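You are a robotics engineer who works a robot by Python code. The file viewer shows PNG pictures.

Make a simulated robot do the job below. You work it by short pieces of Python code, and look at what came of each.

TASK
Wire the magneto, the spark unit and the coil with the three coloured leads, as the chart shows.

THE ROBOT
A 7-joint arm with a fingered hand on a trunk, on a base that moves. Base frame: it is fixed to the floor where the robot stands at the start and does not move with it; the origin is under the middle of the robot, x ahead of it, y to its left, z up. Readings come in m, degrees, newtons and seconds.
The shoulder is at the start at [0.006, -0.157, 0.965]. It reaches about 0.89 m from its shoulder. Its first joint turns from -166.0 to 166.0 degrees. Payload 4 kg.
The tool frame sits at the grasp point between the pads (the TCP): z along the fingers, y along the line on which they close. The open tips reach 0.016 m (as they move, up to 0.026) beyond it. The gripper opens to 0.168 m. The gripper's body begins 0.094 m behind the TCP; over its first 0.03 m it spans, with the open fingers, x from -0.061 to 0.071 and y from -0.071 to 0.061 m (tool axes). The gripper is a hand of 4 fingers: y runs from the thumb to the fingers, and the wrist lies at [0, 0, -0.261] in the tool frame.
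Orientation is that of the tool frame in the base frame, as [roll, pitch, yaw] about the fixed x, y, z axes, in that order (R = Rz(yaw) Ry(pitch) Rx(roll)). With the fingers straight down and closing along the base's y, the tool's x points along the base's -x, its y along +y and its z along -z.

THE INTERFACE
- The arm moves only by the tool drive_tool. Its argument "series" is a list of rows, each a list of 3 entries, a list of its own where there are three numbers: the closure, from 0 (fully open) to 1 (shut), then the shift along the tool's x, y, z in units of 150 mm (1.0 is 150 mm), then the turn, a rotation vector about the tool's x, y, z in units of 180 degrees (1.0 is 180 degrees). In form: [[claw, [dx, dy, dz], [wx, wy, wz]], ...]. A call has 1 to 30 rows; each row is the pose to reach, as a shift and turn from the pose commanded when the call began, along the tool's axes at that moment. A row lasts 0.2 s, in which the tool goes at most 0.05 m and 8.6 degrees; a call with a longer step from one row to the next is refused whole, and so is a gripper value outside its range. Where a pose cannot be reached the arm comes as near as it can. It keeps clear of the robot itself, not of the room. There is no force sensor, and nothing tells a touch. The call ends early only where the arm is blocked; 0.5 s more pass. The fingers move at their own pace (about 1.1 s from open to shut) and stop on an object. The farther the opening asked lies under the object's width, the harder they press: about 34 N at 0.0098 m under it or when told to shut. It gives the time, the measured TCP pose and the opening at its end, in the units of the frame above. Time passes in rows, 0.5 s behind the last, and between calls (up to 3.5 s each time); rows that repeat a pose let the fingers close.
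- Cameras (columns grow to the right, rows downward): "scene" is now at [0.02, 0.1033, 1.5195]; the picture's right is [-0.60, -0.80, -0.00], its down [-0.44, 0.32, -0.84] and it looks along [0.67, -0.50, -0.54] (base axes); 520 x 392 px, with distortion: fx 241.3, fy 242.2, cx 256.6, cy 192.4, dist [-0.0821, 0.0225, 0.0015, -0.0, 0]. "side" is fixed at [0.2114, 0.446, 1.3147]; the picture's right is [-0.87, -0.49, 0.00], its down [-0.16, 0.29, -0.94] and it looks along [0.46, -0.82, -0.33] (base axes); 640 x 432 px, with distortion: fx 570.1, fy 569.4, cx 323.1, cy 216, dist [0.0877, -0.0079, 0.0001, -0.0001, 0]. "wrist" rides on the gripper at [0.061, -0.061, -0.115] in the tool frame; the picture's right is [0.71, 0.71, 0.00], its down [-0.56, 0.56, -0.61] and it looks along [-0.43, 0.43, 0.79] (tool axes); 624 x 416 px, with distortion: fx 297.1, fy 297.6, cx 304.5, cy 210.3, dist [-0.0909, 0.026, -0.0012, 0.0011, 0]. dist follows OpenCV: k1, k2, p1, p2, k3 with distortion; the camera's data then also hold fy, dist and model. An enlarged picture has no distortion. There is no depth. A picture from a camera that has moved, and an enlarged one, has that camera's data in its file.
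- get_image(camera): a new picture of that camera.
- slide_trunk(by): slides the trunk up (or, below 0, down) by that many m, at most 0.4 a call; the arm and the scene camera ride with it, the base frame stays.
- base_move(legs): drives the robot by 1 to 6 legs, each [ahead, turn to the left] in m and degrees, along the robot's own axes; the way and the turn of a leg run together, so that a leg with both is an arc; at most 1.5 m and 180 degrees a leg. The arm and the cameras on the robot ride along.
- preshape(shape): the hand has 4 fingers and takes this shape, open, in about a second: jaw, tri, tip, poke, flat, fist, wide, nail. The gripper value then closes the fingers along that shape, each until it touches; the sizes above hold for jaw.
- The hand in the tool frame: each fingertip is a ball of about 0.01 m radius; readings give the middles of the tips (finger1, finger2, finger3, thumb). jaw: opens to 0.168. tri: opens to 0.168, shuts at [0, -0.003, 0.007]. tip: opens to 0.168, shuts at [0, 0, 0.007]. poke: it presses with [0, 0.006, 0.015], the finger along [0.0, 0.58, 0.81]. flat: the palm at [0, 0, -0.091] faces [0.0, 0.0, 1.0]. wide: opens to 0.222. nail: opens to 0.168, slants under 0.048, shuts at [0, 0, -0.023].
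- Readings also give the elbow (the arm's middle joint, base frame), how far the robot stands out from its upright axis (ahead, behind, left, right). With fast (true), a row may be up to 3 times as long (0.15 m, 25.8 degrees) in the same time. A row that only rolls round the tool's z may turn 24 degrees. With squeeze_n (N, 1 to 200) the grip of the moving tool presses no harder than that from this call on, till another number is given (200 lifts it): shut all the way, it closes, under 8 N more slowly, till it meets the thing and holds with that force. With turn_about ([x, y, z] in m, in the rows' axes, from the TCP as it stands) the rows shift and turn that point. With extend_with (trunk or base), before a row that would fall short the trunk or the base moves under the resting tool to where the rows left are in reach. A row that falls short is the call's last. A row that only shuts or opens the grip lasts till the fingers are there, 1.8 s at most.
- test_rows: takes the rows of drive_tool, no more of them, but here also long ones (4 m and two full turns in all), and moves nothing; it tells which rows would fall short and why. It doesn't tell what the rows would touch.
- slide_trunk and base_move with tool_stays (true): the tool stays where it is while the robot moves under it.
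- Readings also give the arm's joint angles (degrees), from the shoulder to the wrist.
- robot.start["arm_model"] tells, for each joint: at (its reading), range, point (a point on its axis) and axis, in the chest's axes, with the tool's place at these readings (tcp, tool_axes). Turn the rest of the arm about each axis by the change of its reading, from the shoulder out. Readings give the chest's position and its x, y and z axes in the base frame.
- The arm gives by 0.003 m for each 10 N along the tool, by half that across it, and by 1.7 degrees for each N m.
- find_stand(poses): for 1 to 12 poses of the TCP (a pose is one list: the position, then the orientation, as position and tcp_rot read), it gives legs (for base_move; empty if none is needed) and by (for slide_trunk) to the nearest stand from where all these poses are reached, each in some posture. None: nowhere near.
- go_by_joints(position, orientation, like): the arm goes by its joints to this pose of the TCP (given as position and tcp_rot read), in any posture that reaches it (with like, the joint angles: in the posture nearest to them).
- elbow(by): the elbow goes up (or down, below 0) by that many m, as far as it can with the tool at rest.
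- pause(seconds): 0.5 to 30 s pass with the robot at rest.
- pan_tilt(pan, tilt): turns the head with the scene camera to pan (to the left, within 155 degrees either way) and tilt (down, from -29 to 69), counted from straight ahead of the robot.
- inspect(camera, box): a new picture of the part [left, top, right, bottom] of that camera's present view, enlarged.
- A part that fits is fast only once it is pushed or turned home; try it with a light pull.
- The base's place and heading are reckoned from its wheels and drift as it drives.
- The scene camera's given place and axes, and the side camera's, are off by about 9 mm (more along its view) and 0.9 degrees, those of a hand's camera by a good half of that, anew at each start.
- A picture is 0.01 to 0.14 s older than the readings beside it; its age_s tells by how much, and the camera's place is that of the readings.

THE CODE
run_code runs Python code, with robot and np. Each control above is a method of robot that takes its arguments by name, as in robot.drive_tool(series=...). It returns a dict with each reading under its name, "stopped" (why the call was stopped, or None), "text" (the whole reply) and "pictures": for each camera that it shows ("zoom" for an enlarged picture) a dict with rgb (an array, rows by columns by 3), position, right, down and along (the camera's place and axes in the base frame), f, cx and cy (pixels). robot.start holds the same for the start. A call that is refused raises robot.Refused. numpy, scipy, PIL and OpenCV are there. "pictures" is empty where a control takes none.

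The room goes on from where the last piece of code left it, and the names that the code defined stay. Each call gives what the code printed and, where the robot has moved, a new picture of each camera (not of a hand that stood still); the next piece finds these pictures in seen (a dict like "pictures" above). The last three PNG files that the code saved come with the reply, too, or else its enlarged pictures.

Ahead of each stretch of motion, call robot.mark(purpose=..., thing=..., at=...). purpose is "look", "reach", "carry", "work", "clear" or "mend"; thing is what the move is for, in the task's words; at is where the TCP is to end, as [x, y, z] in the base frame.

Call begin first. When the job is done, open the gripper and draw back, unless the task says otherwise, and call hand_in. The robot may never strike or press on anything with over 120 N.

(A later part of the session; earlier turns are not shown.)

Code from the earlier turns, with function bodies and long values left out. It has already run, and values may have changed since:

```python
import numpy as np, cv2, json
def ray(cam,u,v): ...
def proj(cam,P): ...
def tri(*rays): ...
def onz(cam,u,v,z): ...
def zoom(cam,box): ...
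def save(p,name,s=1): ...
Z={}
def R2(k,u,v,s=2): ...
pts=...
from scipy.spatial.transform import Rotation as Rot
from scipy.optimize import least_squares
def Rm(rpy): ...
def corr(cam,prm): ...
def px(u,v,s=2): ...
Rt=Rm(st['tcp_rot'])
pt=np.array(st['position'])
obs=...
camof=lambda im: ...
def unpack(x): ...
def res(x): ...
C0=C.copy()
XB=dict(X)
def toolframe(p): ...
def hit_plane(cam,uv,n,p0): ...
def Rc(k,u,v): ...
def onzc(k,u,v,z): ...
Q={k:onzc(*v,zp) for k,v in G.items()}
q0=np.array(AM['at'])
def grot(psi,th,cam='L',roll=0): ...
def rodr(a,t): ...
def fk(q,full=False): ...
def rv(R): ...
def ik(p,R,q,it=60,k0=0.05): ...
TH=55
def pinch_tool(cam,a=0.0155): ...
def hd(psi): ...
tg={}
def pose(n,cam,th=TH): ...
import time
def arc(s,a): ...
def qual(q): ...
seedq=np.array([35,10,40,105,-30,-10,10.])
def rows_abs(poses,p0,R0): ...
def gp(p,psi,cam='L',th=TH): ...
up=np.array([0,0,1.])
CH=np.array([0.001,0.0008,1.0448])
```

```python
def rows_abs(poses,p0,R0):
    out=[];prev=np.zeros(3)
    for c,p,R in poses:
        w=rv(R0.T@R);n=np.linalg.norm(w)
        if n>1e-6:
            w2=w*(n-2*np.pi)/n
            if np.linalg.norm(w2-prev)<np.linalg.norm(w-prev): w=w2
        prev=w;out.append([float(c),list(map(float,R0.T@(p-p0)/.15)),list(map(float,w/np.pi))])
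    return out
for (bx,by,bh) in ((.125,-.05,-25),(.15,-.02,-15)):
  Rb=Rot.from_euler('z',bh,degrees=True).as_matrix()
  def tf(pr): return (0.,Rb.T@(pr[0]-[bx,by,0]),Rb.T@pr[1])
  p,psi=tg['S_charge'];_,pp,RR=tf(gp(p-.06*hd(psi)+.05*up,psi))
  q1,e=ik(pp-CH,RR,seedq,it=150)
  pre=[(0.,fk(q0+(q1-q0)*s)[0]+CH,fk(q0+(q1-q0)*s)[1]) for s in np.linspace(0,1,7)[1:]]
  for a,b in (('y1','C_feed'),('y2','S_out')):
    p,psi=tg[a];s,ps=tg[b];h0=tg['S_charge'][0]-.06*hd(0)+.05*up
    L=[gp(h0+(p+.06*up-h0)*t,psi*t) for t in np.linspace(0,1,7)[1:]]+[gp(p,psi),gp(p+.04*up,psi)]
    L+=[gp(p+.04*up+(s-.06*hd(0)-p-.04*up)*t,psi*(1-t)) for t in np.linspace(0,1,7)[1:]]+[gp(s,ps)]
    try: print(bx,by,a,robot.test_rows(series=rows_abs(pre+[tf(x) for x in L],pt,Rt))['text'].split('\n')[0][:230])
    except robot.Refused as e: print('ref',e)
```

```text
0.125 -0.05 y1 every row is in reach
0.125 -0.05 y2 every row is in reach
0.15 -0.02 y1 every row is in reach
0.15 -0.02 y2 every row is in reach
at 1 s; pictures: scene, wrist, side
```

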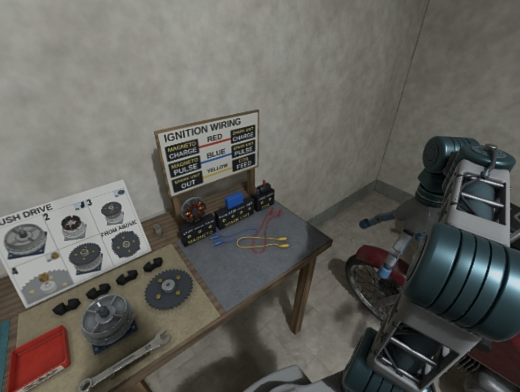

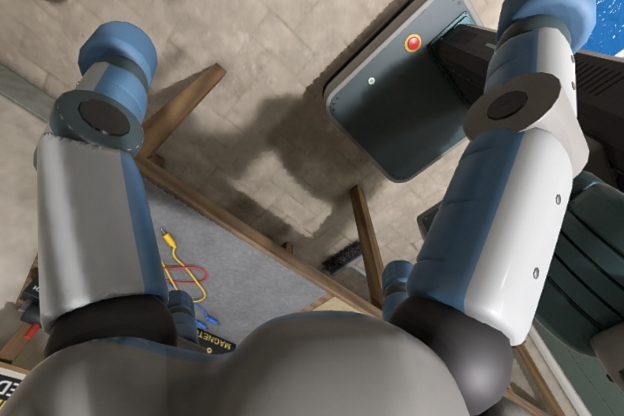

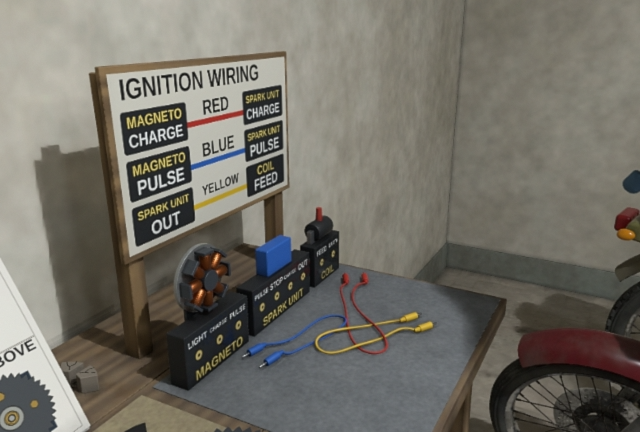

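```python
robot.mark(purpose='reach',thing='blue lead, plug',at=[0.67,-0.18,0.82])
r=robot.preshape(shape='jaw')
r=robot.base_move(legs=[[0.05,-25],[0.09,0]]);print(r['text']);last=r
print([k for k in r])
```

```text
clock: 8.6
position: [-0.0234, -0.4338, 1.0847]
tcp_rot: [-180.0, 0.0, 154.9]
width: 0.1681
shape: jaw
fingertips: [[0.093, -0.001, 0.007], [-0.0002, 0.0927, 0.0075], [-0.0941, -0.0005, 0.0068], [-0.0007, -0.0941, 0.0061]]
joint angles: [108.9, -34.1, -7.6, 97.6, -31.8, 90.0, -133.0]
elbow: [-0.0171, -0.155, 1.3121]
trunk travel left (down, up): [-0.529, 0.061]
robot x, y, heading: [0.0461, -0.0143, -25.2]
stands out: [0.258, 0.255, 0.267, 0.519]
chest position: [0.0465, -0.0108, 1.0448]
chest axes: [[0.9043, -0.4268, 0.0], [0.4268, 0.9043, 0.0001], [0.0, -0.0001, 1.0]]
head pan, tilt: [-36.6, 33.0]
stopped in leg 1: the robot was blocked (the scanner: something stands in an arm's way); the commanded pose is now the measured one
['stopped', 'text', 'clock', 'position', 'tcp_rot', 'width', 'shape', 'fingertips', 'joint angles', 'elbow', 'trunk travel left (down, up)', 'robot x, y, heading', 'stands out', 'chest position', 'chest axes', 'head pan, tilt', 'stopped in leg 1', 'pictures']
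at 9 s; pictures: scene, wrist, side
```

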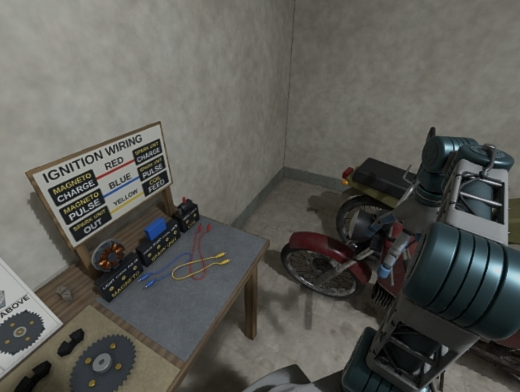

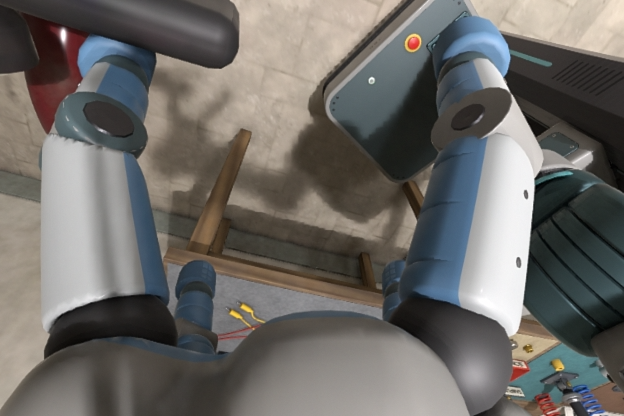

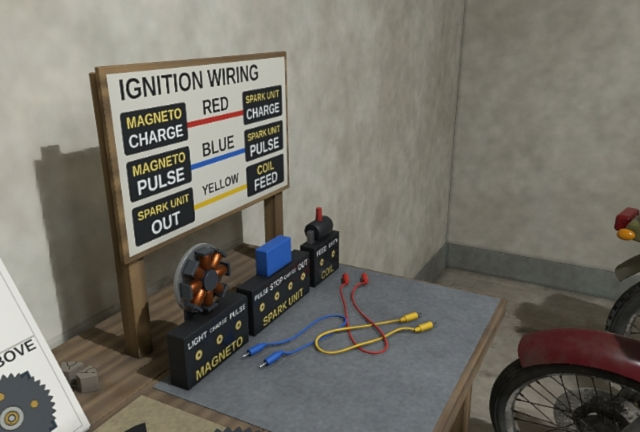

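```python
Z['w3']=seen['wrist'];save(Z['w3'],'w3.png',2);r3=last
Z['c8']=zoom('scene',[340,170,470,300]);save(Z['c8'],'c8.png',2)
a=robot.start['pictures']['side']['rgb'][180:432,470:640];b=seen['side']['rgb'][180:432,470:640]
save(np.hstack([a,b]),'cmp.png',3)
```

```text
at 9 s; pictures: w3.png, c8.png, cmp.png
```

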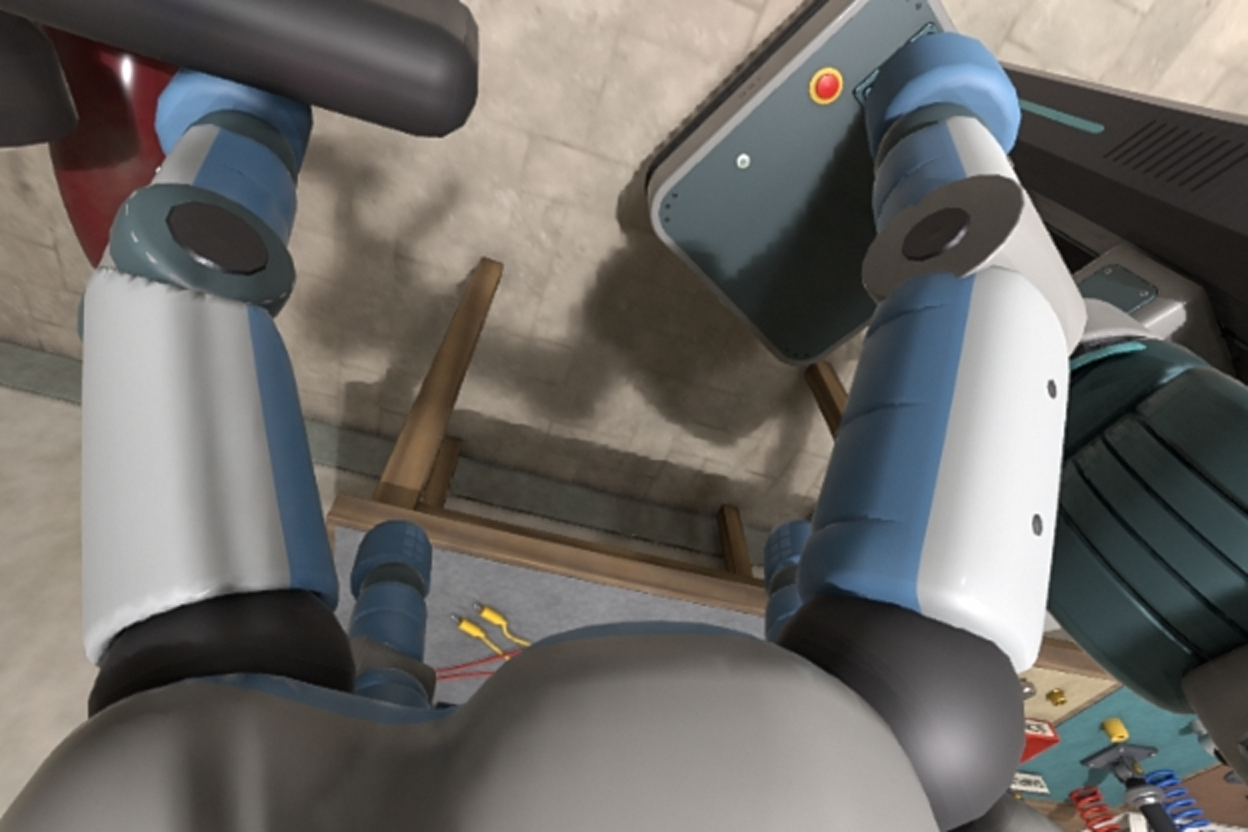

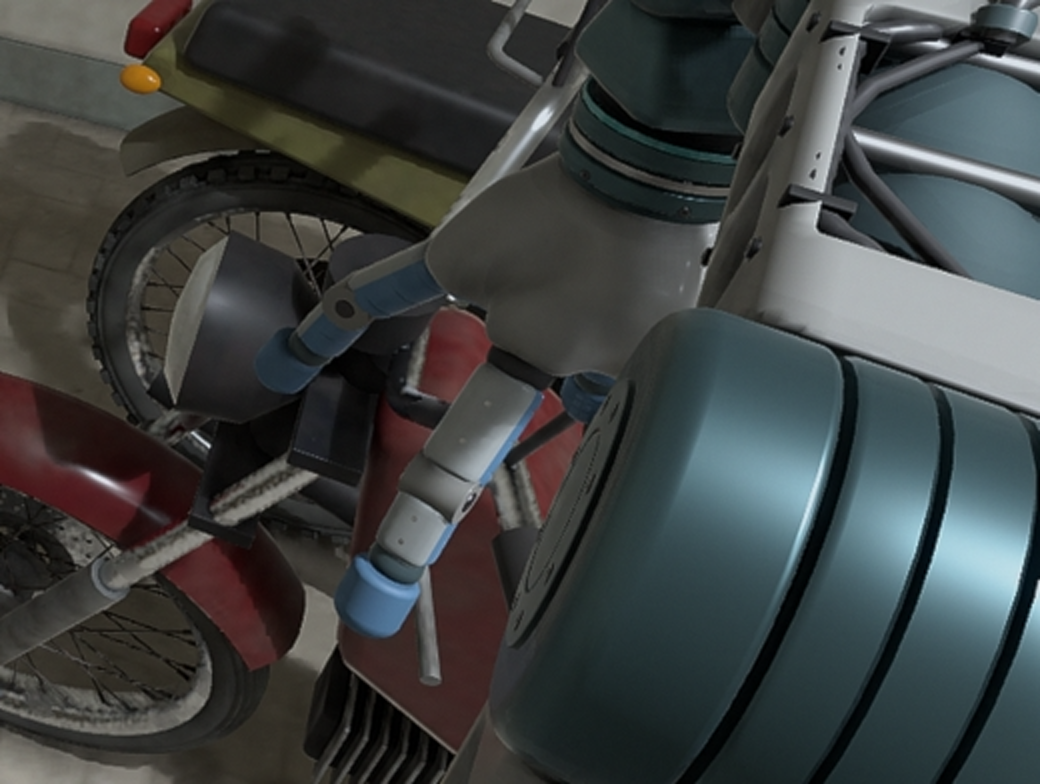

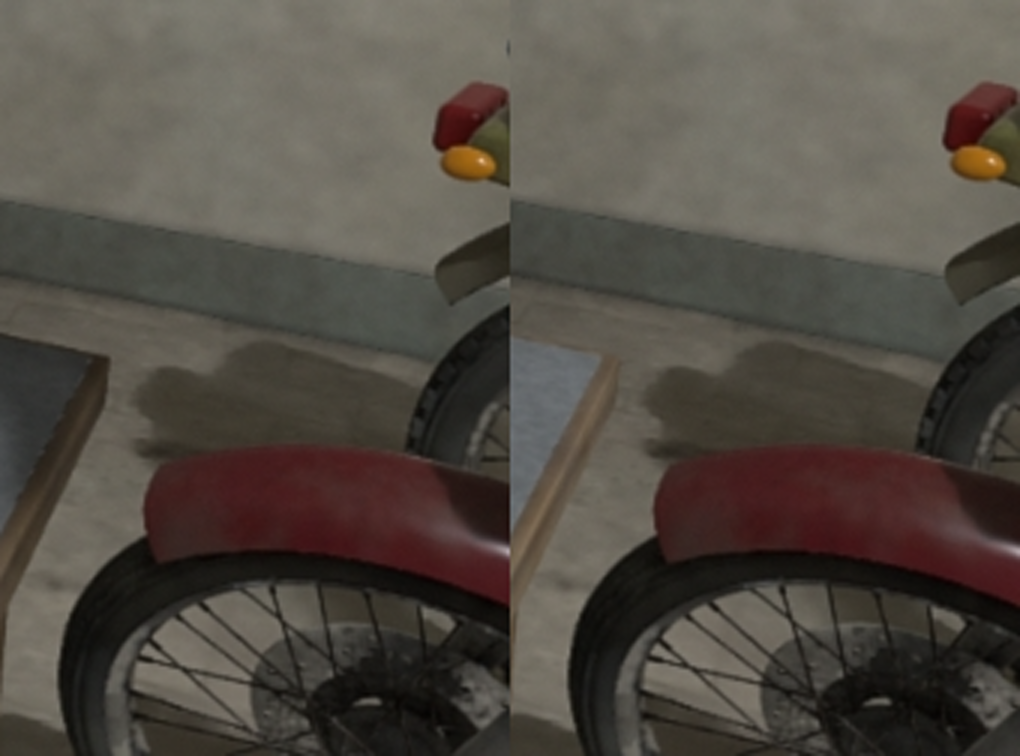

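```python
robot.mark(purpose='reach',thing='blue lead, plug',at=[0.67,-0.18,0.82])
r=robot.base_move(legs=[[0.095,0]]);print(r['text']);last=r
```

```text
clock: 10.0
position: [0.0634, -0.4748, 1.0852]
tcp_rot: [-179.9, 0.0, 154.7]
width: 0.1681
shape: jaw
fingertips: [[0.093, -0.001, 0.007], [-0.0002, 0.0927, 0.0075], [-0.0941, -0.0005, 0.0068], [-0.0007, -0.0941, 0.0061]]
joint angles: [108.9, -34.1, -7.6, 97.6, -31.8, 90.0, -133.0]
elbow: [0.0743, -0.196, 1.3106]
trunk travel left (down, up): [-0.529, 0.061]
robot x, y, heading: [0.1322, -0.0495, -25.2]
stands out: [0.259, 0.259, 0.267, 0.519]
chest position: [0.1342, -0.0505, 1.0451]
chest axes: [[0.9042, -0.427, -0.0006], [0.427, 0.9042, 0.0001], [0.0005, -0.0004, 1.0]]
head pan, tilt: [-36.6, 33.0]
at 10 s; pictures: scene, wrist, side
```

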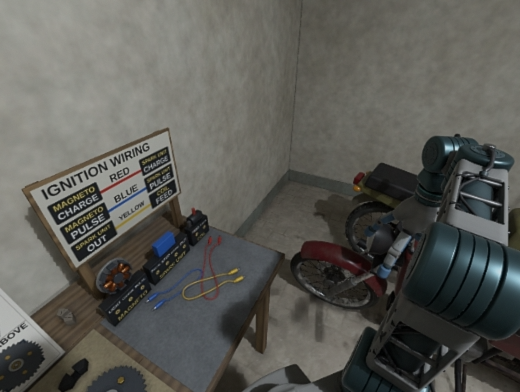

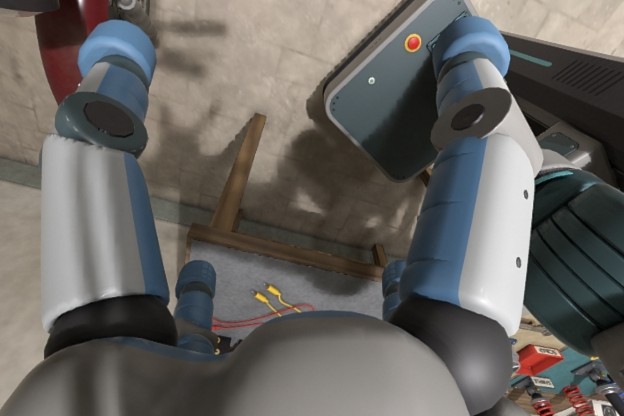

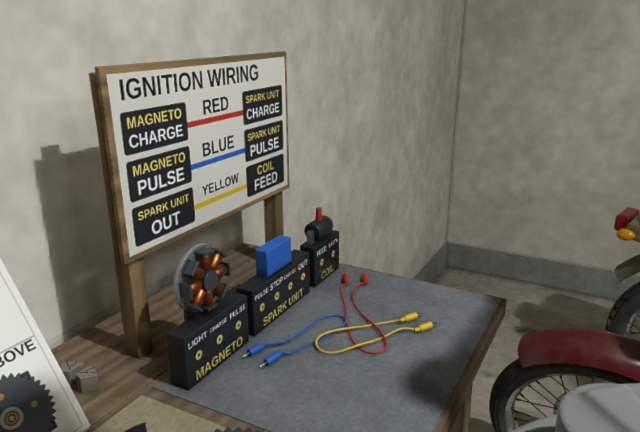

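```python
Z['w4']=seen['wrist'];r4=last
Z['c9']=zoom('scene',[92,262,177,332]);save(Z['c9'],'c9.png',2)
Z['c10']=zoom('scene',[145,215,230,285]);save(Z['c10'],'c10.png',2)
Z['w5']=zoom('wrist',[205,260,325,350]);save(Z['w5'],'w5.png',2)
def chest(r):
    A=np.array(r['chest axes']);return np.array(r['chest position']),A
cp,cA=chest(last)
for M in (cA,cA.T): print(cp+M@fk(np.array(last['joint angles']))[0],last['position'])
```

```text
[ 0.4161 -0.3741  1.0853] [0.0634, -0.4748, 1.0852]
[ 0.0634 -0.4739  1.085 ] [0.0634, -0.4748, 1.0852]
at 10 s; pictures: c9.png, c10.png, w5.png
```

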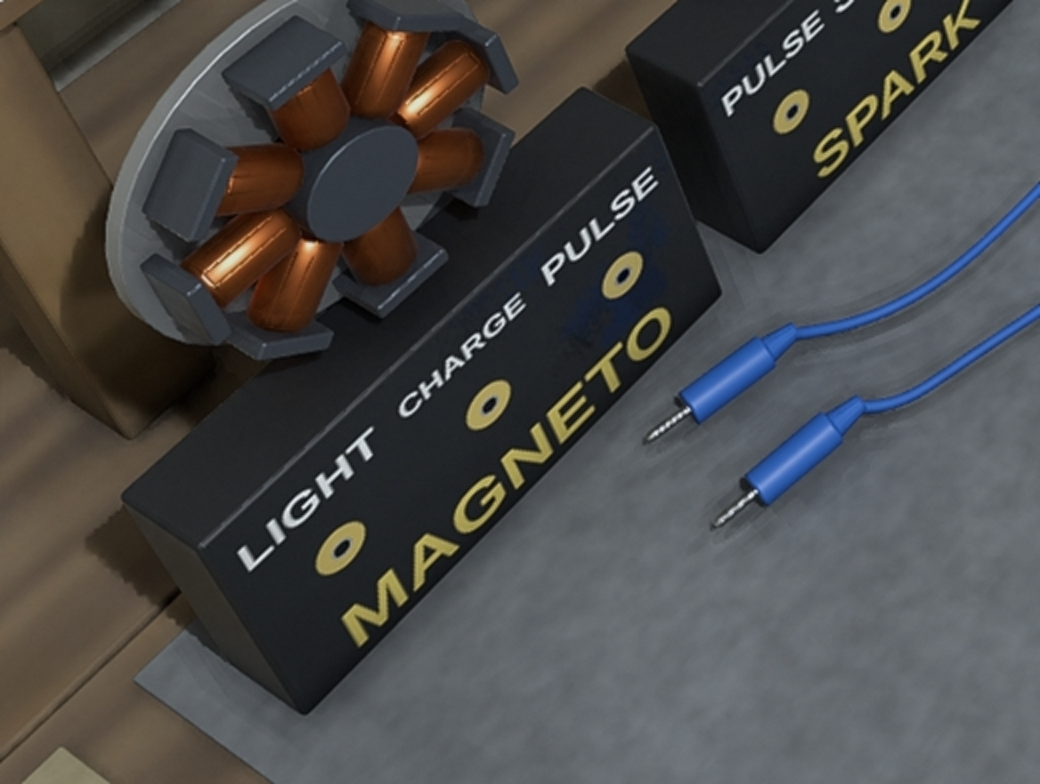

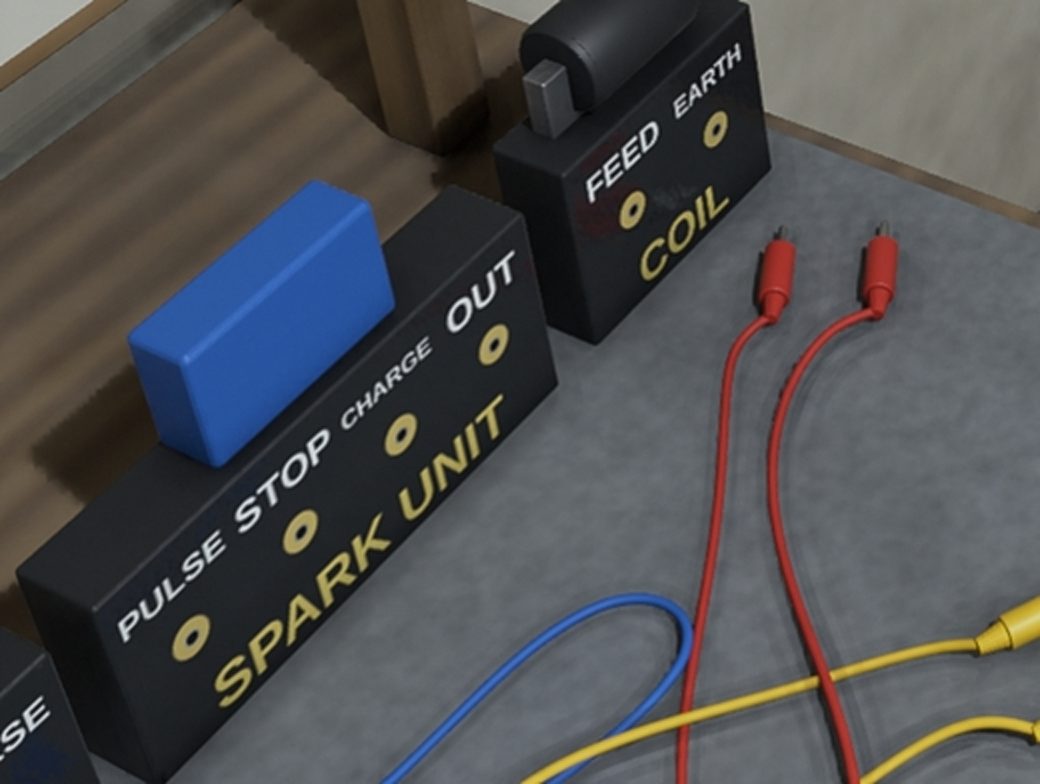

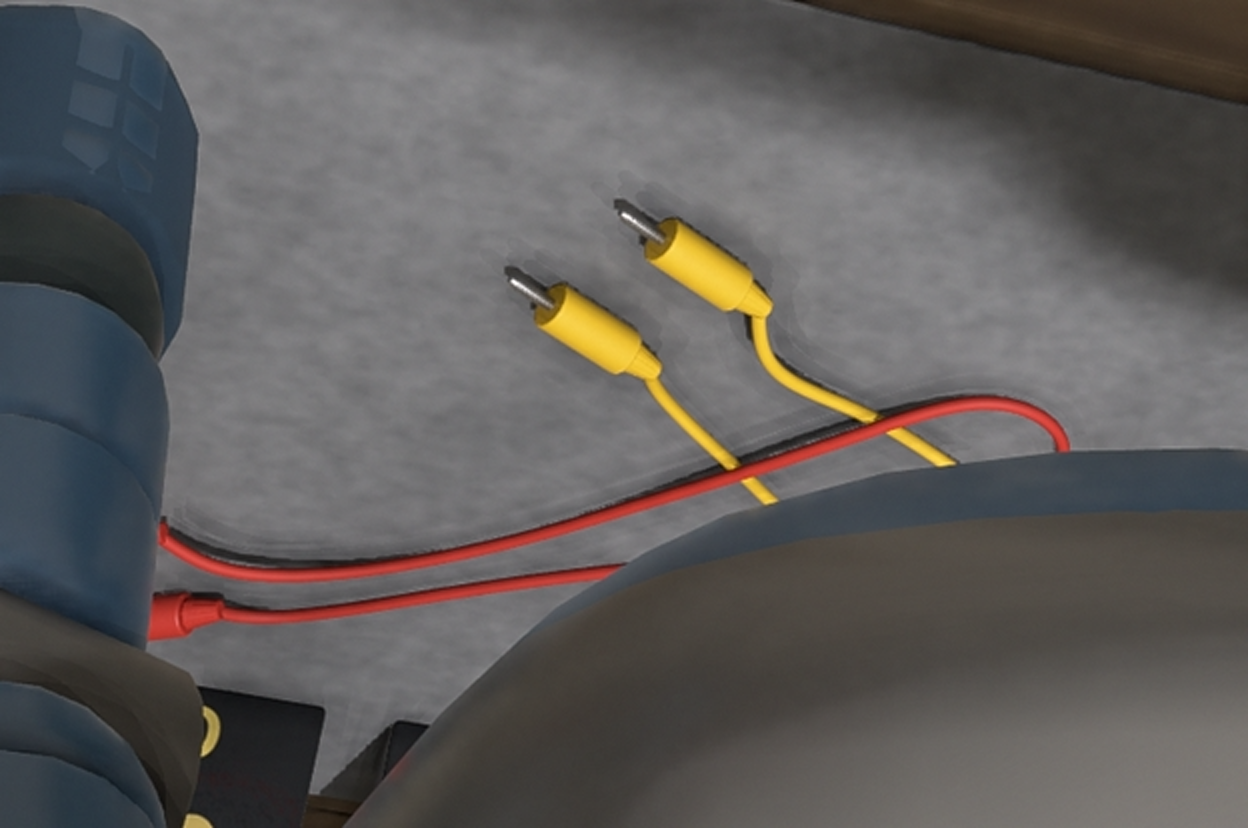

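```python
def meas(r): return np.array(r['position'],float),Rm(r['tcp_rot'])
def fkw(q,r,full=False):
    cp,A=chest(r);o=fk(q,True)
    return (cp+A.T@o[0],A.T@o[1],cp+o[2]@A) if full else (cp+A.T@o[0],A.T@o[1])
def ikw(p,R,q,r,**k):
    cp,A=chest(r);return ik(A@(p-cp),A@R,q,**k)
def resample(fn,c0,c1,vmax=.04,wmax=8.,ease=True,N=400,nmin=1):
    # fn(s)->(p,R); rows evenly spread by cost with soft start and stop
    ss=np.linspace(0,1,N);P=[fn(s) for s in ss]
    d=np.array([max(np.linalg.norm(P[i+1][0]-P[i][0])/vmax,np.degrees(np.linalg.norm(rv(P[i][1].T@P[i+1][1])))/wmax) for i in range(N-1)])
    D=np.r_[0,np.cumsum(d)]
    if ease and D[-1]>1.5:
        n=max(nmin,int(np.ceil(D[-1]+1)));w=np.ones(n);w[0]=w[-1]=.5
    else:
        n=max(nmin,int(np.ceil(D[-1])));w=np.ones(n)
    u=np.cumsum(w)/w.sum();sv=np.interp(u*D[-1],D,ss) if D[-1]>0 else u
    return [(c0+(c1-c0)*ui,)+tuple(fn(s)) for ui,s in zip(u,sv)]
qn=np.array(last['joint angles']);pm,Rmm=meas(last)
P1=gp([0.60,-0.285,0.895],38)
q1,e=ikw(*P1,seedq,last,it=150);print(q1,e)
def fn(s):
    p,R=fkw(qn+(q1-qn)*s,last);pa,Ra=fkw(qn,last);pb,Rb_=fkw(q1,last)
    p=p+(1-s)*(pm-pa)+s*(P1[0]-pb)+np.sin(np.pi*s)*np.array([0.0,0.06,0.03])
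    return p,Rot.from_rotvec((1-s)*rv(Rmm@Ra.T)+s*rv(P1[1]@Rb_.T)).as_matrix()@R
path=resample(fn,0,0.5,vmax=.045,wmax=8.3);print(len(path))
q=qn.copy()
for c,p,R in path:
    q,e=ikw(p,R,q,last,it=25,k0=0.01);rr=.094-.084*c
    T=np.array([[rr,0,.007],[0,rr,.007],[-rr,0,.007],[0,-rr,.007],[.07,-.07,-.12],[0,0,-.261]])@R.T+p
    print(np.round(p,2),'min',np.round(T.min(0),2),np.round(q),round(e,4))
print(robot.test_rows(series=rows_abs(path,pm,Rmm))['text'])
```

```text
[ 79.7206 -62.8432  30.2791 116.2099 -55.4655  11.5044 -12.0104] 1.4884659570923061e-16
17
[ 0.08 -0.48  1.08] min [-0.01 -0.56  1.07] [ 107.  -32.   -6.   98.  -42.   88. -121.] 0.0
[ 0.12 -0.49  1.07] min [ 0.02 -0.56  1.05] [ 104.  -32.   -7.  101.  -44.   83. -113.] 0.0
[ 0.16 -0.49  1.05] min [ 0.05 -0.56  1.04] [ 101.  -33.   -8.  105.  -45.   79. -106.] 0.0
[ 0.2  -0.48  1.04] min [ 0.08 -0.55  1.02] [ 98. -33.  -8. 108. -46.  74. -99.] 0.0
[ 0.24 -0.48  1.03] min [ 0.12 -0.54  1.01] [ 95. -34.  -9. 112. -46.  70. -92.] 0.0
[ 0.28 -0.47  1.02] min [ 0.15 -0.53  1.  ] [ 92. -35.  -8. 115. -47.  65. -85.] 0.0
[ 0.32 -0.46  1.01] min [ 0.19 -0.51  0.98] [ 89. -37.  -8. 118. -47.  60. -78.] 0.0
[ 0.36 -0.44  1.  ] min [ 0.22 -0.5   0.97] [ 86. -38.  -7. 120. -47.  55. -72.] 0.0
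[ 0.4  -0.43  0.99] min [ 0.26 -0.48  0.95] [ 83. -39.  -5. 122. -47.  50. -65.] 0.0
[ 0.44 -0.41  0.98] min [ 0.29 -0.47  0.94] [ 81. -41.  -2. 124. -47.  44. -58.] 0.0
[ 0.47 -0.39  0.97] min [ 0.33 -0.45  0.92] [ 78. -43.   2. 125. -48.  38. -51.] 0.0
[ 0.5  -0.37  0.96] min [ 0.36 -0.44  0.91] [ 76. -44.   6. 126. -49.  32. -44.] 0.0
[ 0.53 -0.35  0.94] min [ 0.38 -0.44  0.9 ] [ 74. -46.  10. 126. -50.  27. -38.] 0.0
[ 0.56 -0.33  0.93] min [ 0.4  -0.43  0.89] [ 73. -47.  15. 126. -52.  22. -31.] 0.0
[ 0.58 -0.31  0.92] min [ 0.41 -0.43  0.88] [ 71. -48.  20. 125. -53.  17. -25.] 0.0
[ 0.59 -0.29  0.92] min [ 0.43 -0.42  0.88] [ 70. -49.  24. 124. -55.  13. -20.] 0.0
[ 0.6  -0.28  0.91] min [ 0.43 -0.41  0.88] [ 70. -50.  27. 123. -56.  11. -16.] 0.0
every row is in reach
fingertips at the last pose, as now bent (base frame): [[0.595, -0.202, 0.962], [0.676, -0.307, 0.962], [0.617, -0.354, 0.853], [0.535, -0.249, 0.853]]
at 10 s; pictures: scene, wrist, side
```

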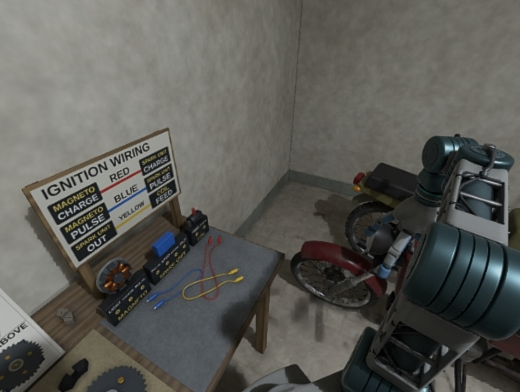

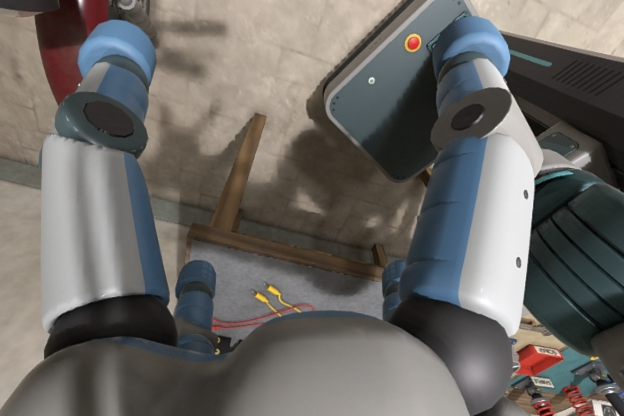

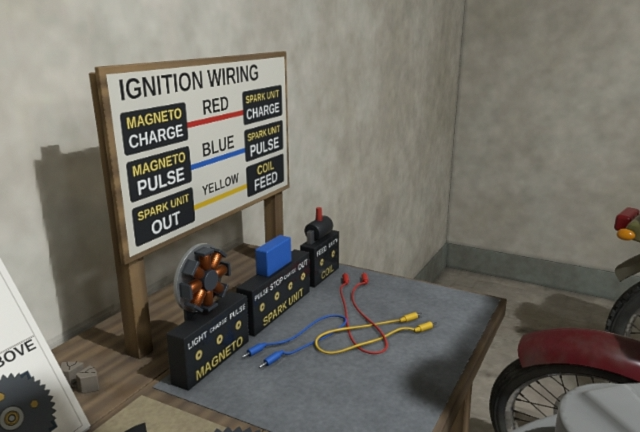

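```python
CMD=[pm.copy(),Rmm.copy(),0.]
LOG=[]
def drive(path,**k):
    global last
    for i in range(0,len(path),30):
        part=path[i:i+30]
        r=robot.drive_tool(series=rows_abs(part,CMD[0],CMD[1]),**k);last=r;LOG.append(r)
        if r['stopped']:
            print('STOPPED',r['text']);CMD[0],CMD[1]=meas(r);CMD[2]=part[-1][0];return r
        CMD[0],CMD[1],CMD[2]=part[-1][1].copy(),part[-1][2].copy(),part[-1][0]
    p,R=meas(r)
    print('t',r['clock'],'pos',p,'err mm',np.round((p-CMD[0])*1e3,1),'deg',np.round(np.degrees(rv(R@CMD[1].T)),2),'w',r['width'],'q',r['joint angles'],'chest z',r['chest position'][2])
    print('tips',r['fingertips'])
    extra=r['text'].split('head pan')[-1].split('\n')[1:]
    if extra: print(extra)
    return r
robot.mark(purpose='reach',thing='blue lead, plug',at=[0.67,-0.18,0.82])
r=drive(path)
Z['w6']=robot.get_image(camera='wrist')['pictures']['wrist'];r6=last;save(Z['w6'],'w6.png',2)
```

```text
t 13.8 pos [ 0.6016 -0.2803  0.912 ] err mm [-0.9  2.8  0.3] deg [ 0.01 -0.01 -0.07] w 0.0811 q [61.1, -38.0, 23.6, 129.7, -56.8, 12.0, -20.7] chest z 1.0446
tips [[0.0488, 0.0003, 0.0056], [-0.0004, 0.0488, 0.0062], [-0.0494, 0.0001, 0.0066], [-0.0008, -0.0511, 0.0076]]
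at 14 s; pictures: scene, wrist, side, w6.png
```

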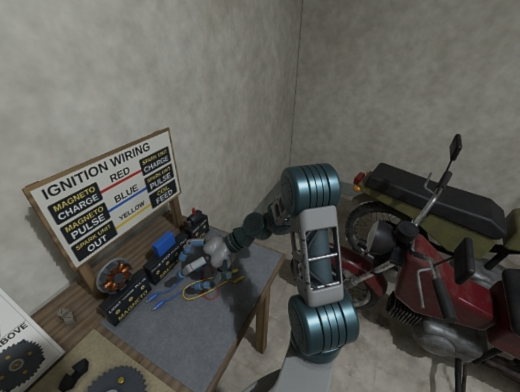

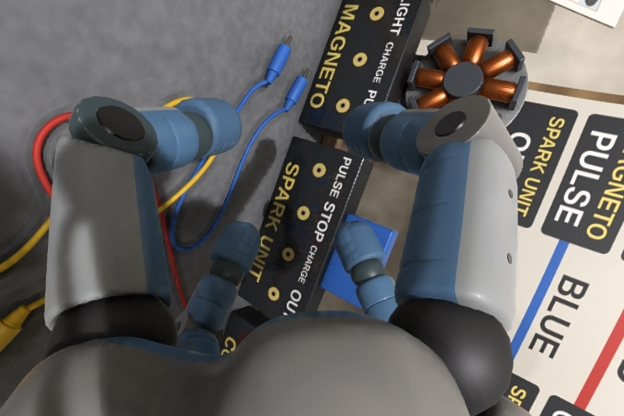

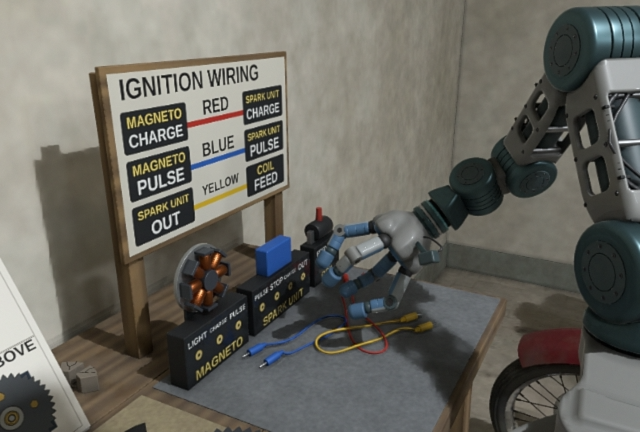

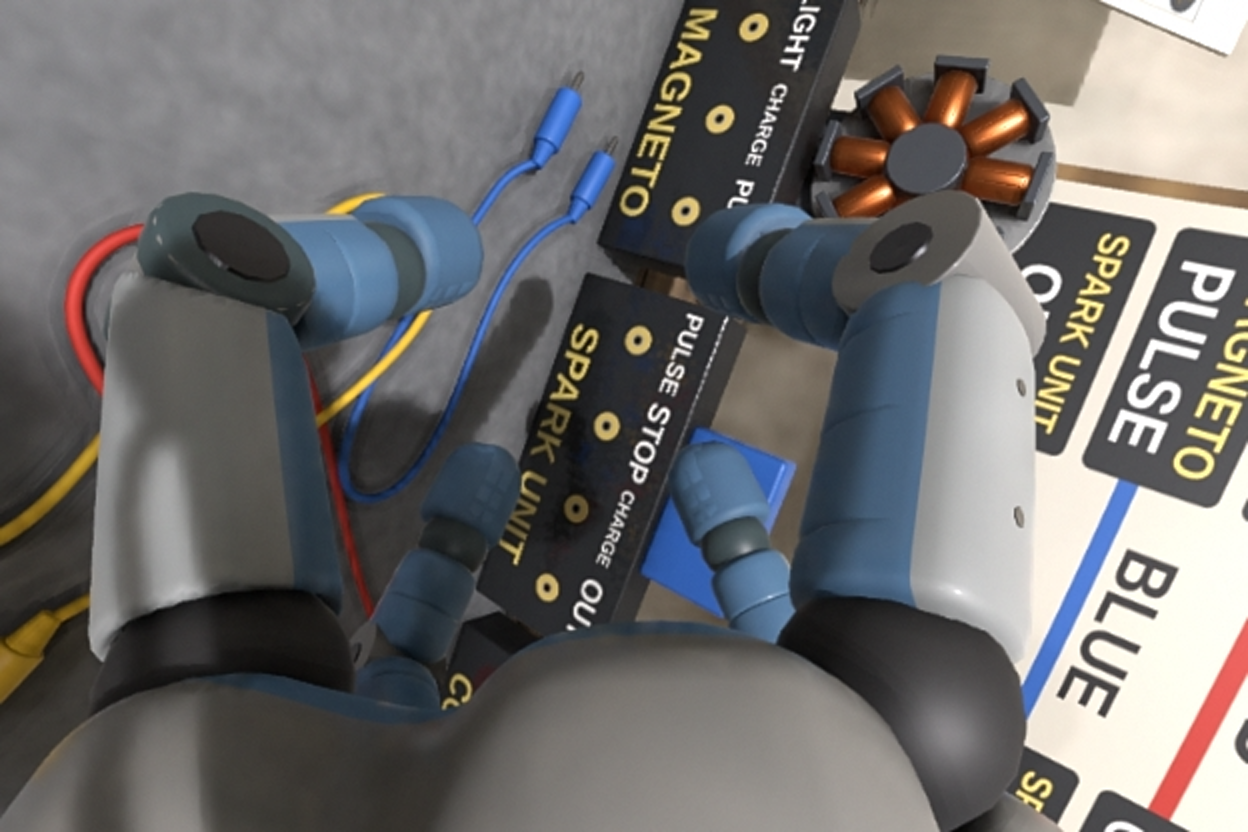

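```python
Z['w7']=zoom('wrist',[255,0,411,125]);save(Z['w7'],'w7.png',2)
Z['w8']=zoom('wrist',[200,150,410,310]);save(Z['w8'],'w8.png',2)
Z['s6']=zoom('side',[305,195,465,325]);save(Z['s6'],'s6.png',2)
```

```text
at 14 s; pictures: w7.png, w8.png, s6.png
```

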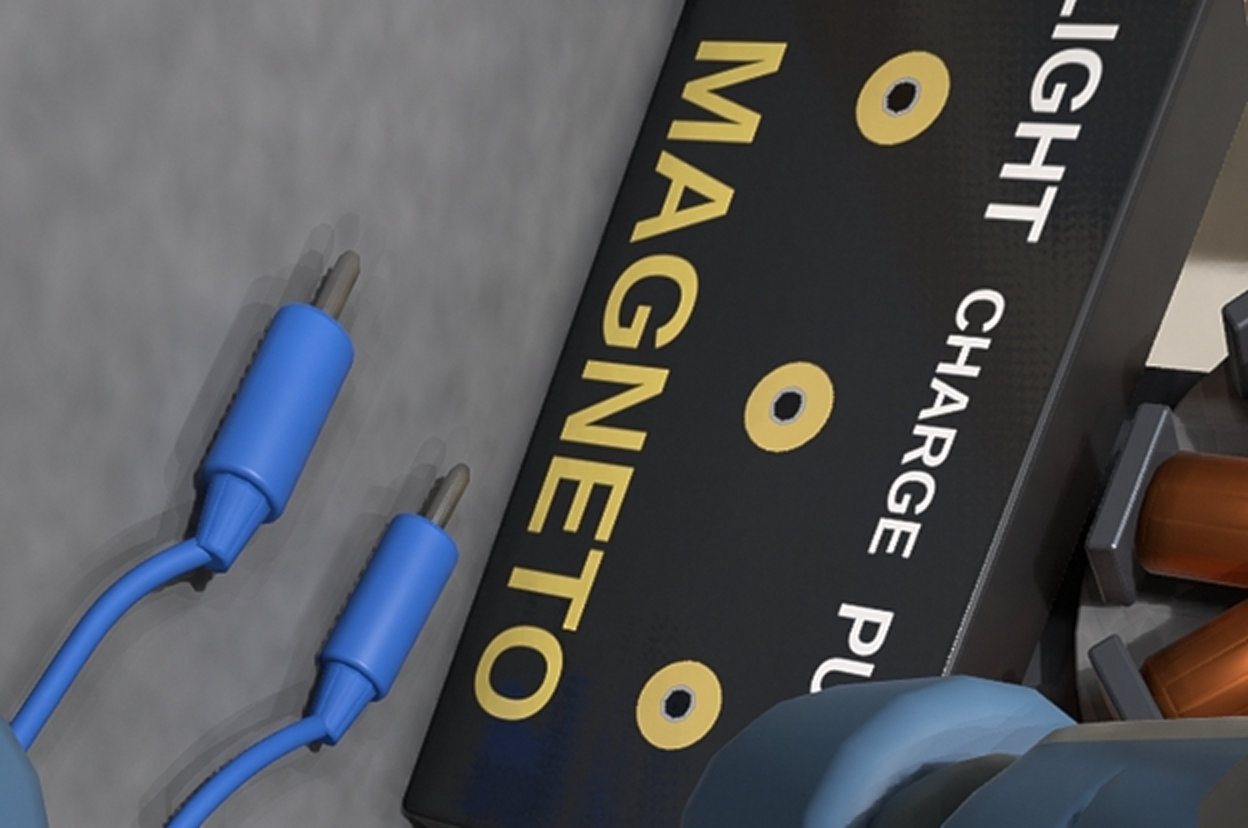

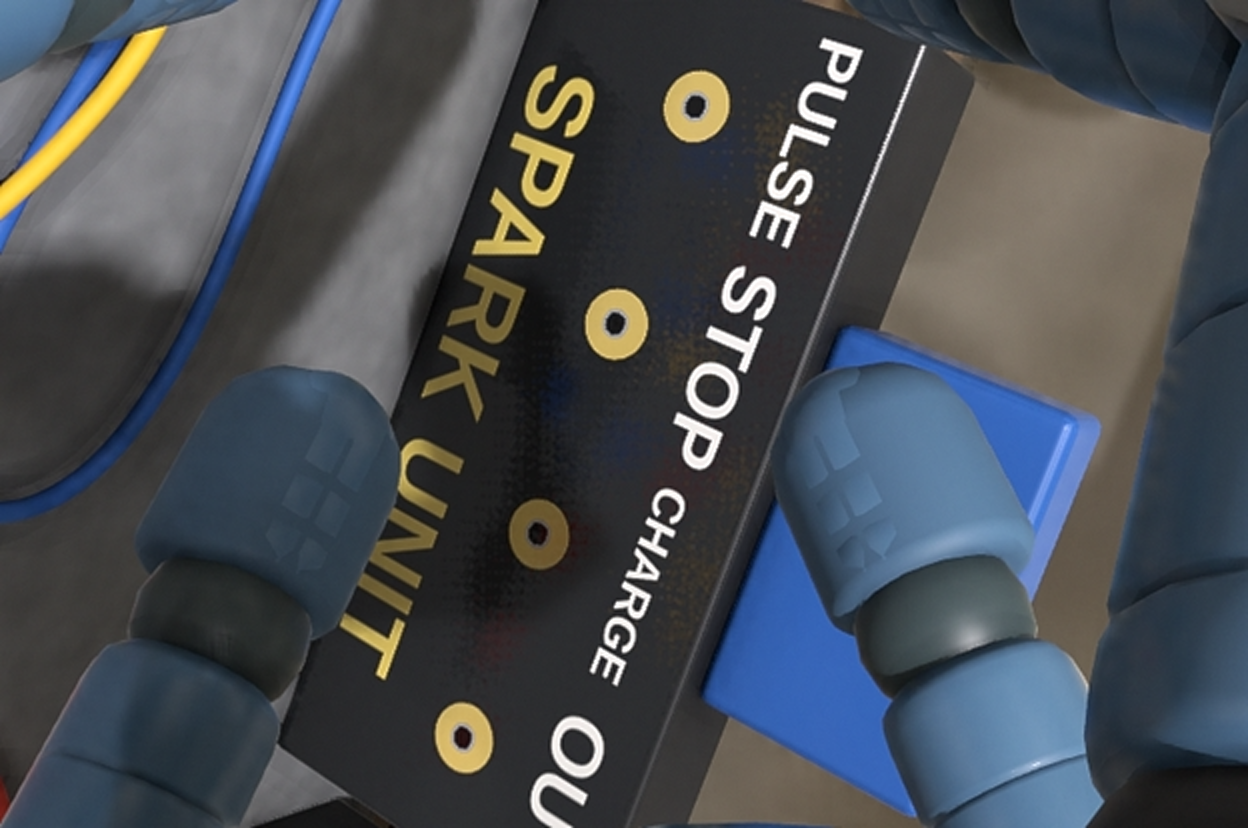

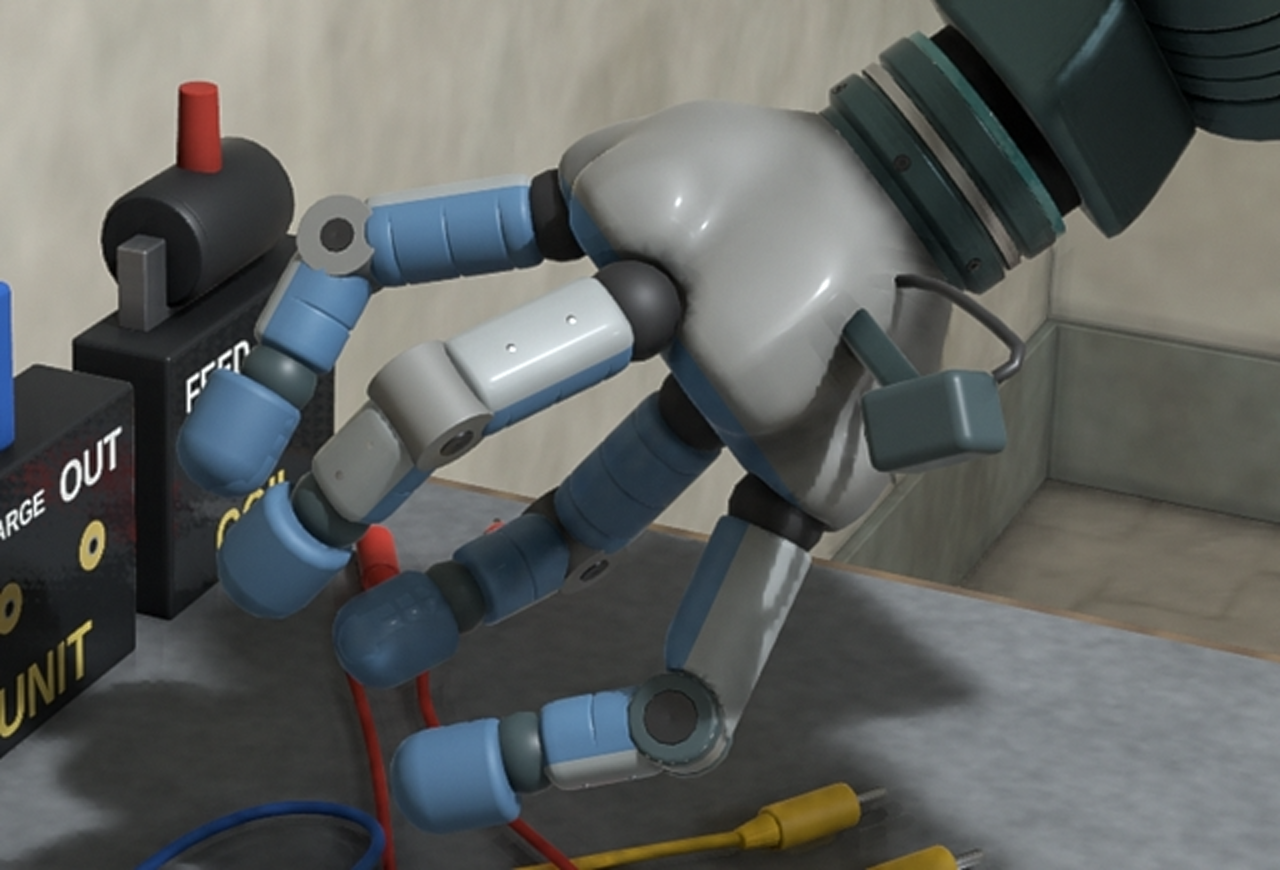

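```python
from scipy import ndimage as ndi
def ring(im,uv,rad=45):
    a=im['rgb'].astype(float);H,W=a.shape[:2];u,v=int(round(uv[0])),int(round(uv[1]))
    x0,y0=max(0,u-rad),max(0,v-rad);s=a[y0:min(H,v+rad),x0:min(W,u+rad)]
    g=(s[...,0]+s[...,1])/2-s[...,2]
    s4=cv2.resize(g,None,fx=4,fy=4,interpolation=cv2.INTER_CUBIC)
    c=np.array([(u-x0+.5)*4-.5,(v-y0+.5)*4-.5]);yy,xx=np.mgrid[:s4.shape[0],:s4.shape[1]]
    near=(xx-c[0])**2+(yy-c[1])**2<(4*12)**2
    m=ndi.binary_fill_holes(s4>0.5*np.percentile(s4[near],95));lab,n=ndi.label(m);k=lab[int(c[1]),int(c[0])]
    if k==0: return None
    yy,xx=np.nonzero(lab==k)
    return np.array([(xx.mean()+.5)/4-.5+x0,(yy.mean()+.5)/4-.5+y0]),np.sqrt(np.linalg.eigvalsh(np.cov(xx,yy)))/2
OB=[]  # name, image, uv, sigma px
def addring(n,im,u,v,s=0.35):
    o=ring(Z[im],px(u,v))
    if o is None or np.linalg.norm(o[0]-px(u,v))>4: print('bad',n,im,o);return
    OB.append((n,im,o[0],s))
for k,v in pts.items():
    for im,u,w in v:
        if k[1]=='_': addring(k,im,u,w)
for a in [('M_light','c9',340,548),('M_charge','c9',488,405),('M_pulse','c9',623,275),('S_pulse','c9',791,111),('S_pulse','c10',191,638),('S_stop','c10',300,532),('S_charge','c10',401,435),('S_out','c10',494,344),('C_feed','c10',633,209),('C_earth','c10',715,129),
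  ('M_light','w7',902,98),('M_charge','w7',789,406),('M_pulse','w7',679,704),('S_pulse','w8',696,106),('S_stop','w8',616,324),('S_charge','w8',539,534),('S_out','w8',464,738)]: addring(*a)
OB+=[o for o in obs if o[0][1]!='_' and o[0] not in('f2','f3')]
OB=[(n,im,uv,max(s,1.0) if n[1]!='_' else s) for n,im,uv,s in OB]
OB+=[(n,im,px(u,v),s) for n,im,u,v,s in [('b1tip','c9',645,441,1),('b2tip','c9',712,529,1),('b1tip','w7',464,466,1.5),('b2tip','w7',354,253,1.5),('b1back','w7',326,730,1.5),('b2back','w7',213,556,1.5),('b1back','c9',797,331,1.5),('b2back','c9',862,405,1.5),
 ('b1back','c1',560,362,1.5),('b2back','c1',594,433,1.5),('y1tip','w5',507,276,1.5),('y2tip','w5',617,209,1.5),('y1back','w5',654,370,2),('y2back','w5',765,308,2),
 ('Mbotl','c9',305,714,1),('Mbotr','c9',722,294,1),('Sbotl','c9',760,252,1),('Mtopfl','c9',202,546,1),('Mtopbl','c9',121,497,1),('Stopl','c10',97,609,1),('Sbotr','c10',558,384,1),('Cbotl','c10',597,344,1),('Mbotr','w7',402,808,2),('r1tip','c10',782,228,1),('r2tip','c10',884,223,1),('r2tip','c2',827,356,1),('r2back','c2',795,428,1.5),('r2back','c10',877,312,1.5),('r1back','c10',772,316,1.5)]]
START={'c1','c2','c3','c4','c5','h','t','w0','w1','w2','c6','h2','c7'}
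camof=lambda im:{'s':0,'c':1,'h':1,'t':1,'w':2}[im[0]]
GRP={'w5':'r4','w4':'r4','w6':'r6','w7':'r6','w8':'r6'}   # wrist pictures that share one reading
TOOL={'r6':meas(r6)}
# finger hubs at closure 0.5: (finger dir, side, image, u, v)
HUB=[('r6',(0,-1),(1,0),'w6',240,246),('r6',(1,0),(0,-1),'w6',901,247),('r6',(0,-1),(1,0),'s6',670,717),('r6',(1,0),(0,-1),'s6',456,443),('r6',(0,1),(1,0),'s6',337,234),('r6',(-1,0),(0,-1),'s6',594,571)]
def drift(cam,d):
    c=dict(cam);Rz=Rot.from_rotvec([0,0,d[2]]).as_matrix()
    c['position']=Rz@np.array(cam['position'])+[d[0],d[1],0]
    for k in ('right','down','along'): c[k]=Rz@np.array(cam[k])
    return c
def BA(Xinit,Cinit,verbose=True):
    names=sorted({o[0] for o in OB});groups=sorted(set(GRP[o[1]] for o in OB if o[1] in GRP));hg=sorted({h[0] for h in HUB})
    ims=sorted({o[1] for o in OB}|{h[3] for h in HUB});byim={im:[o for o in OB if o[1]==im] for im in ims}
    ni={n:i for i,n in enumerate(names)};n1=18+3+4;n2=n1+6*len(groups);n3=n2+2*len(hg)
    def camv(x,im):
        C=x[:18].reshape(3,6);c=corr(Z[im],C[camof(im)])
        if im in START: c=drift(c,x[18:21])
        if im in GRP and GRP[im] in groups: j=n1+6*groups.index(GRP[im]);c=corr(c,x[j:j+6])
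        return c
    def res(x):
        C=x[:18].reshape(3,6);h=x[21:25];X=x[n3:].reshape(-1,3);r=[];cams={im:camv(x,im) for im in ims}
        for im in ims:
            if byim[im]: r+=list(((proj(cams[im],X[[ni[o[0]] for o in byim[im]]])-np.array([o[2] for o in byim[im]]))/np.array([o[3] for o in byim[im]])[:,None]).ravel())
        for g,fd,sd,im,u,v in HUB:
            j=n2+2*hg.index(g);p,R=TOOL[g];P=np.r_[np.array(fd)*x[j]+np.array(sd)*h[3],x[j+1]]
            r+=list((proj(cams[im],R@P+p)[0]-px(u,v))/(2.0 if im[0]=='w' else 2.0))
        for i,sc in enumerate((1.2,1,0.55)):
            r+=list(C[i,:3]/(np.array([.004,.004,.007])*sc))+list(C[i,3:]/(np.radians(.55)*sc))
        r+=list(x[18:21]/[.005,.005,.01])
        r+=list(x[n1:n2]/np.tile([.0004]*3+[.001]*3,len(groups)))
        for n in names:
            if n[1]=='_': r.append((X[ni[n]][2]-h[0])/.0002)
            if n in ('matFR','matFL','Mbotl','Mbotr','Sbotl','Sbotr','Cbotl','Cbotr'): r.append((X[ni[n]][2]-h[1])/.001)
            if n[2:] in('tip','back'): r.append((X[ni[n]][2]-h[2])/.0007)
        r.append(X[ni['room']][2]/.003);r.append((h[3]-.011)/.002)
        return np.array(r)
    x0=np.r_[Cinit.ravel(),0,0,0,.8467,.802,.808,.011,np.zeros(n2-n1),[.065,-.04]*len(hg),np.concatenate([Xinit[n] for n in names])]
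    s=least_squares(res,x0,x_scale=0.01,loss='soft_l1',max_nfev=40);x=s.x
    cov=np.linalg.inv(s.jac.T@s.jac);sd=np.sqrt(np.diag(cov))
    X=dict(zip(names,x[n3:].reshape(-1,3)));C=x[:18].reshape(3,6)
    if verbose:
        print('cost',s.cost,'n',len(s.fun),'h',x[21:25],'sd',sd[21:25],'drift',x[18:21],'knuckle',x[n2:n3]);print(np.c_[C[:,:3]*1e3,np.degrees(C[:,3:])]);print('grp',np.round(x[n1:n2].reshape(-1,6)*1e3,2))
        for n in names:
            if n[1]=='_' or n[2:] in('tip','back'): print(n,X[n],np.round(sd[n3+3*ni[n]:n3+3*ni[n]+3]*1e3,1))
        bad=[(o[0],o[1],np.round(proj(camv(x,o[1]),X[o[0]])[0]-o[2],1).tolist()) for o in OB if np.abs(proj(camv(x,o[1]),X[o[0]])[0]-o[2]).max()>2*o[3]];print(bad)
    return X,C,x[21:25]
Xi=dict(XB);Xi.update({k:v for k,v in Q.items() if k not in Xi})
t0=time.time();X1,C1,H1=BA(Xi,C0);print(time.time()-t0)
```

```text
cost 36.42618710241676 n 302 h [0.8477 0.803  0.8089 0.0104] sd [0.002  0.0023 0.0023 0.0006] drift [ 0.0006  0.0015 -0.0071] knuckle [ 0.0721 -0.0497]
[[ -7.9681   1.6288  -0.5851   0.0888  -0.0262   0.2433]
 [ -4.0142   4.5471 -16.1337  -0.4786   0.097   -0.1908]
 [  7.9404   3.9661  -5.609    0.2852  -0.6668  -0.1396]]
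grp [[-0.06  0.11 -0.03 -0.52 -0.27  0.04]
 [ 0.11  0.05 -0.05  0.52  0.13 -0.81]]
C_earth [ 0.7431 -0.5196  0.8477] [2.7 1.  2. ]
C_feed [ 0.742  -0.4696  0.8477] [2.7 0.9 2. ]
M_charge [ 0.7354 -0.14    0.8477] [2.8 1.8 2. ]
M_light [ 0.7344 -0.092   0.8477] [2.8 2.  2.1]
M_pulse [ 0.7363 -0.188   0.8478] [2.7 1.5 2. ]
S_charge [ 0.7395 -0.3479  0.8478] [2.7 0.9 2. ]
S_out [ 0.7405 -0.3939  0.8477] [2.7 0.8 2.1]
S_pulse [ 0.7376 -0.2557  0.8478] [2.7 1.2 2. ]
S_stop [ 0.7385 -0.3019  0.8478] [2.7 1.1 2. ]
b1back [ 0.7024 -0.2138  0.8095] [2.8 1.5 2.3]
b1tip [ 0.714  -0.1658  0.8088] [2.7 1.7 2.2]
b2back [ 0.6648 -0.2047  0.8102] [2.8 1.6 2.5]
b2tip [ 0.6748 -0.1566  0.8079] [2.5 1.7 2.2]
r1back [ 0.69   -0.4793  0.8085] [2.6 1.4 2.3]
r1tip [ 0.7158 -0.5196  0.8093] [2.7 1.4 2.3]
r2back [ 0.6565 -0.4998  0.8089] [2.6 1.5 2.4]
r2tip [ 0.6826 -0.5403  0.809 ] [2.6 1.4 2.4]
y1back [ 0.5401 -0.3918  0.809 ] [2.  1.3 2.3]
y1tip [ 0.5152 -0.4347  0.8088] [1.9 1.2 2.3]
y2back [ 0.506  -0.3726  0.809 ] [1.9 1.3 2.3]
y2tip [ 0.4812 -0.4158  0.8087] [1.8 1.1 2.3]
[('Stopl', 'c2', [2.1, -1.2]), ('b2back', 'w7', [-3.3, 0.2])]
6.8315815925598145
at 14 s; pictures: none, as the robot has not moved
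```

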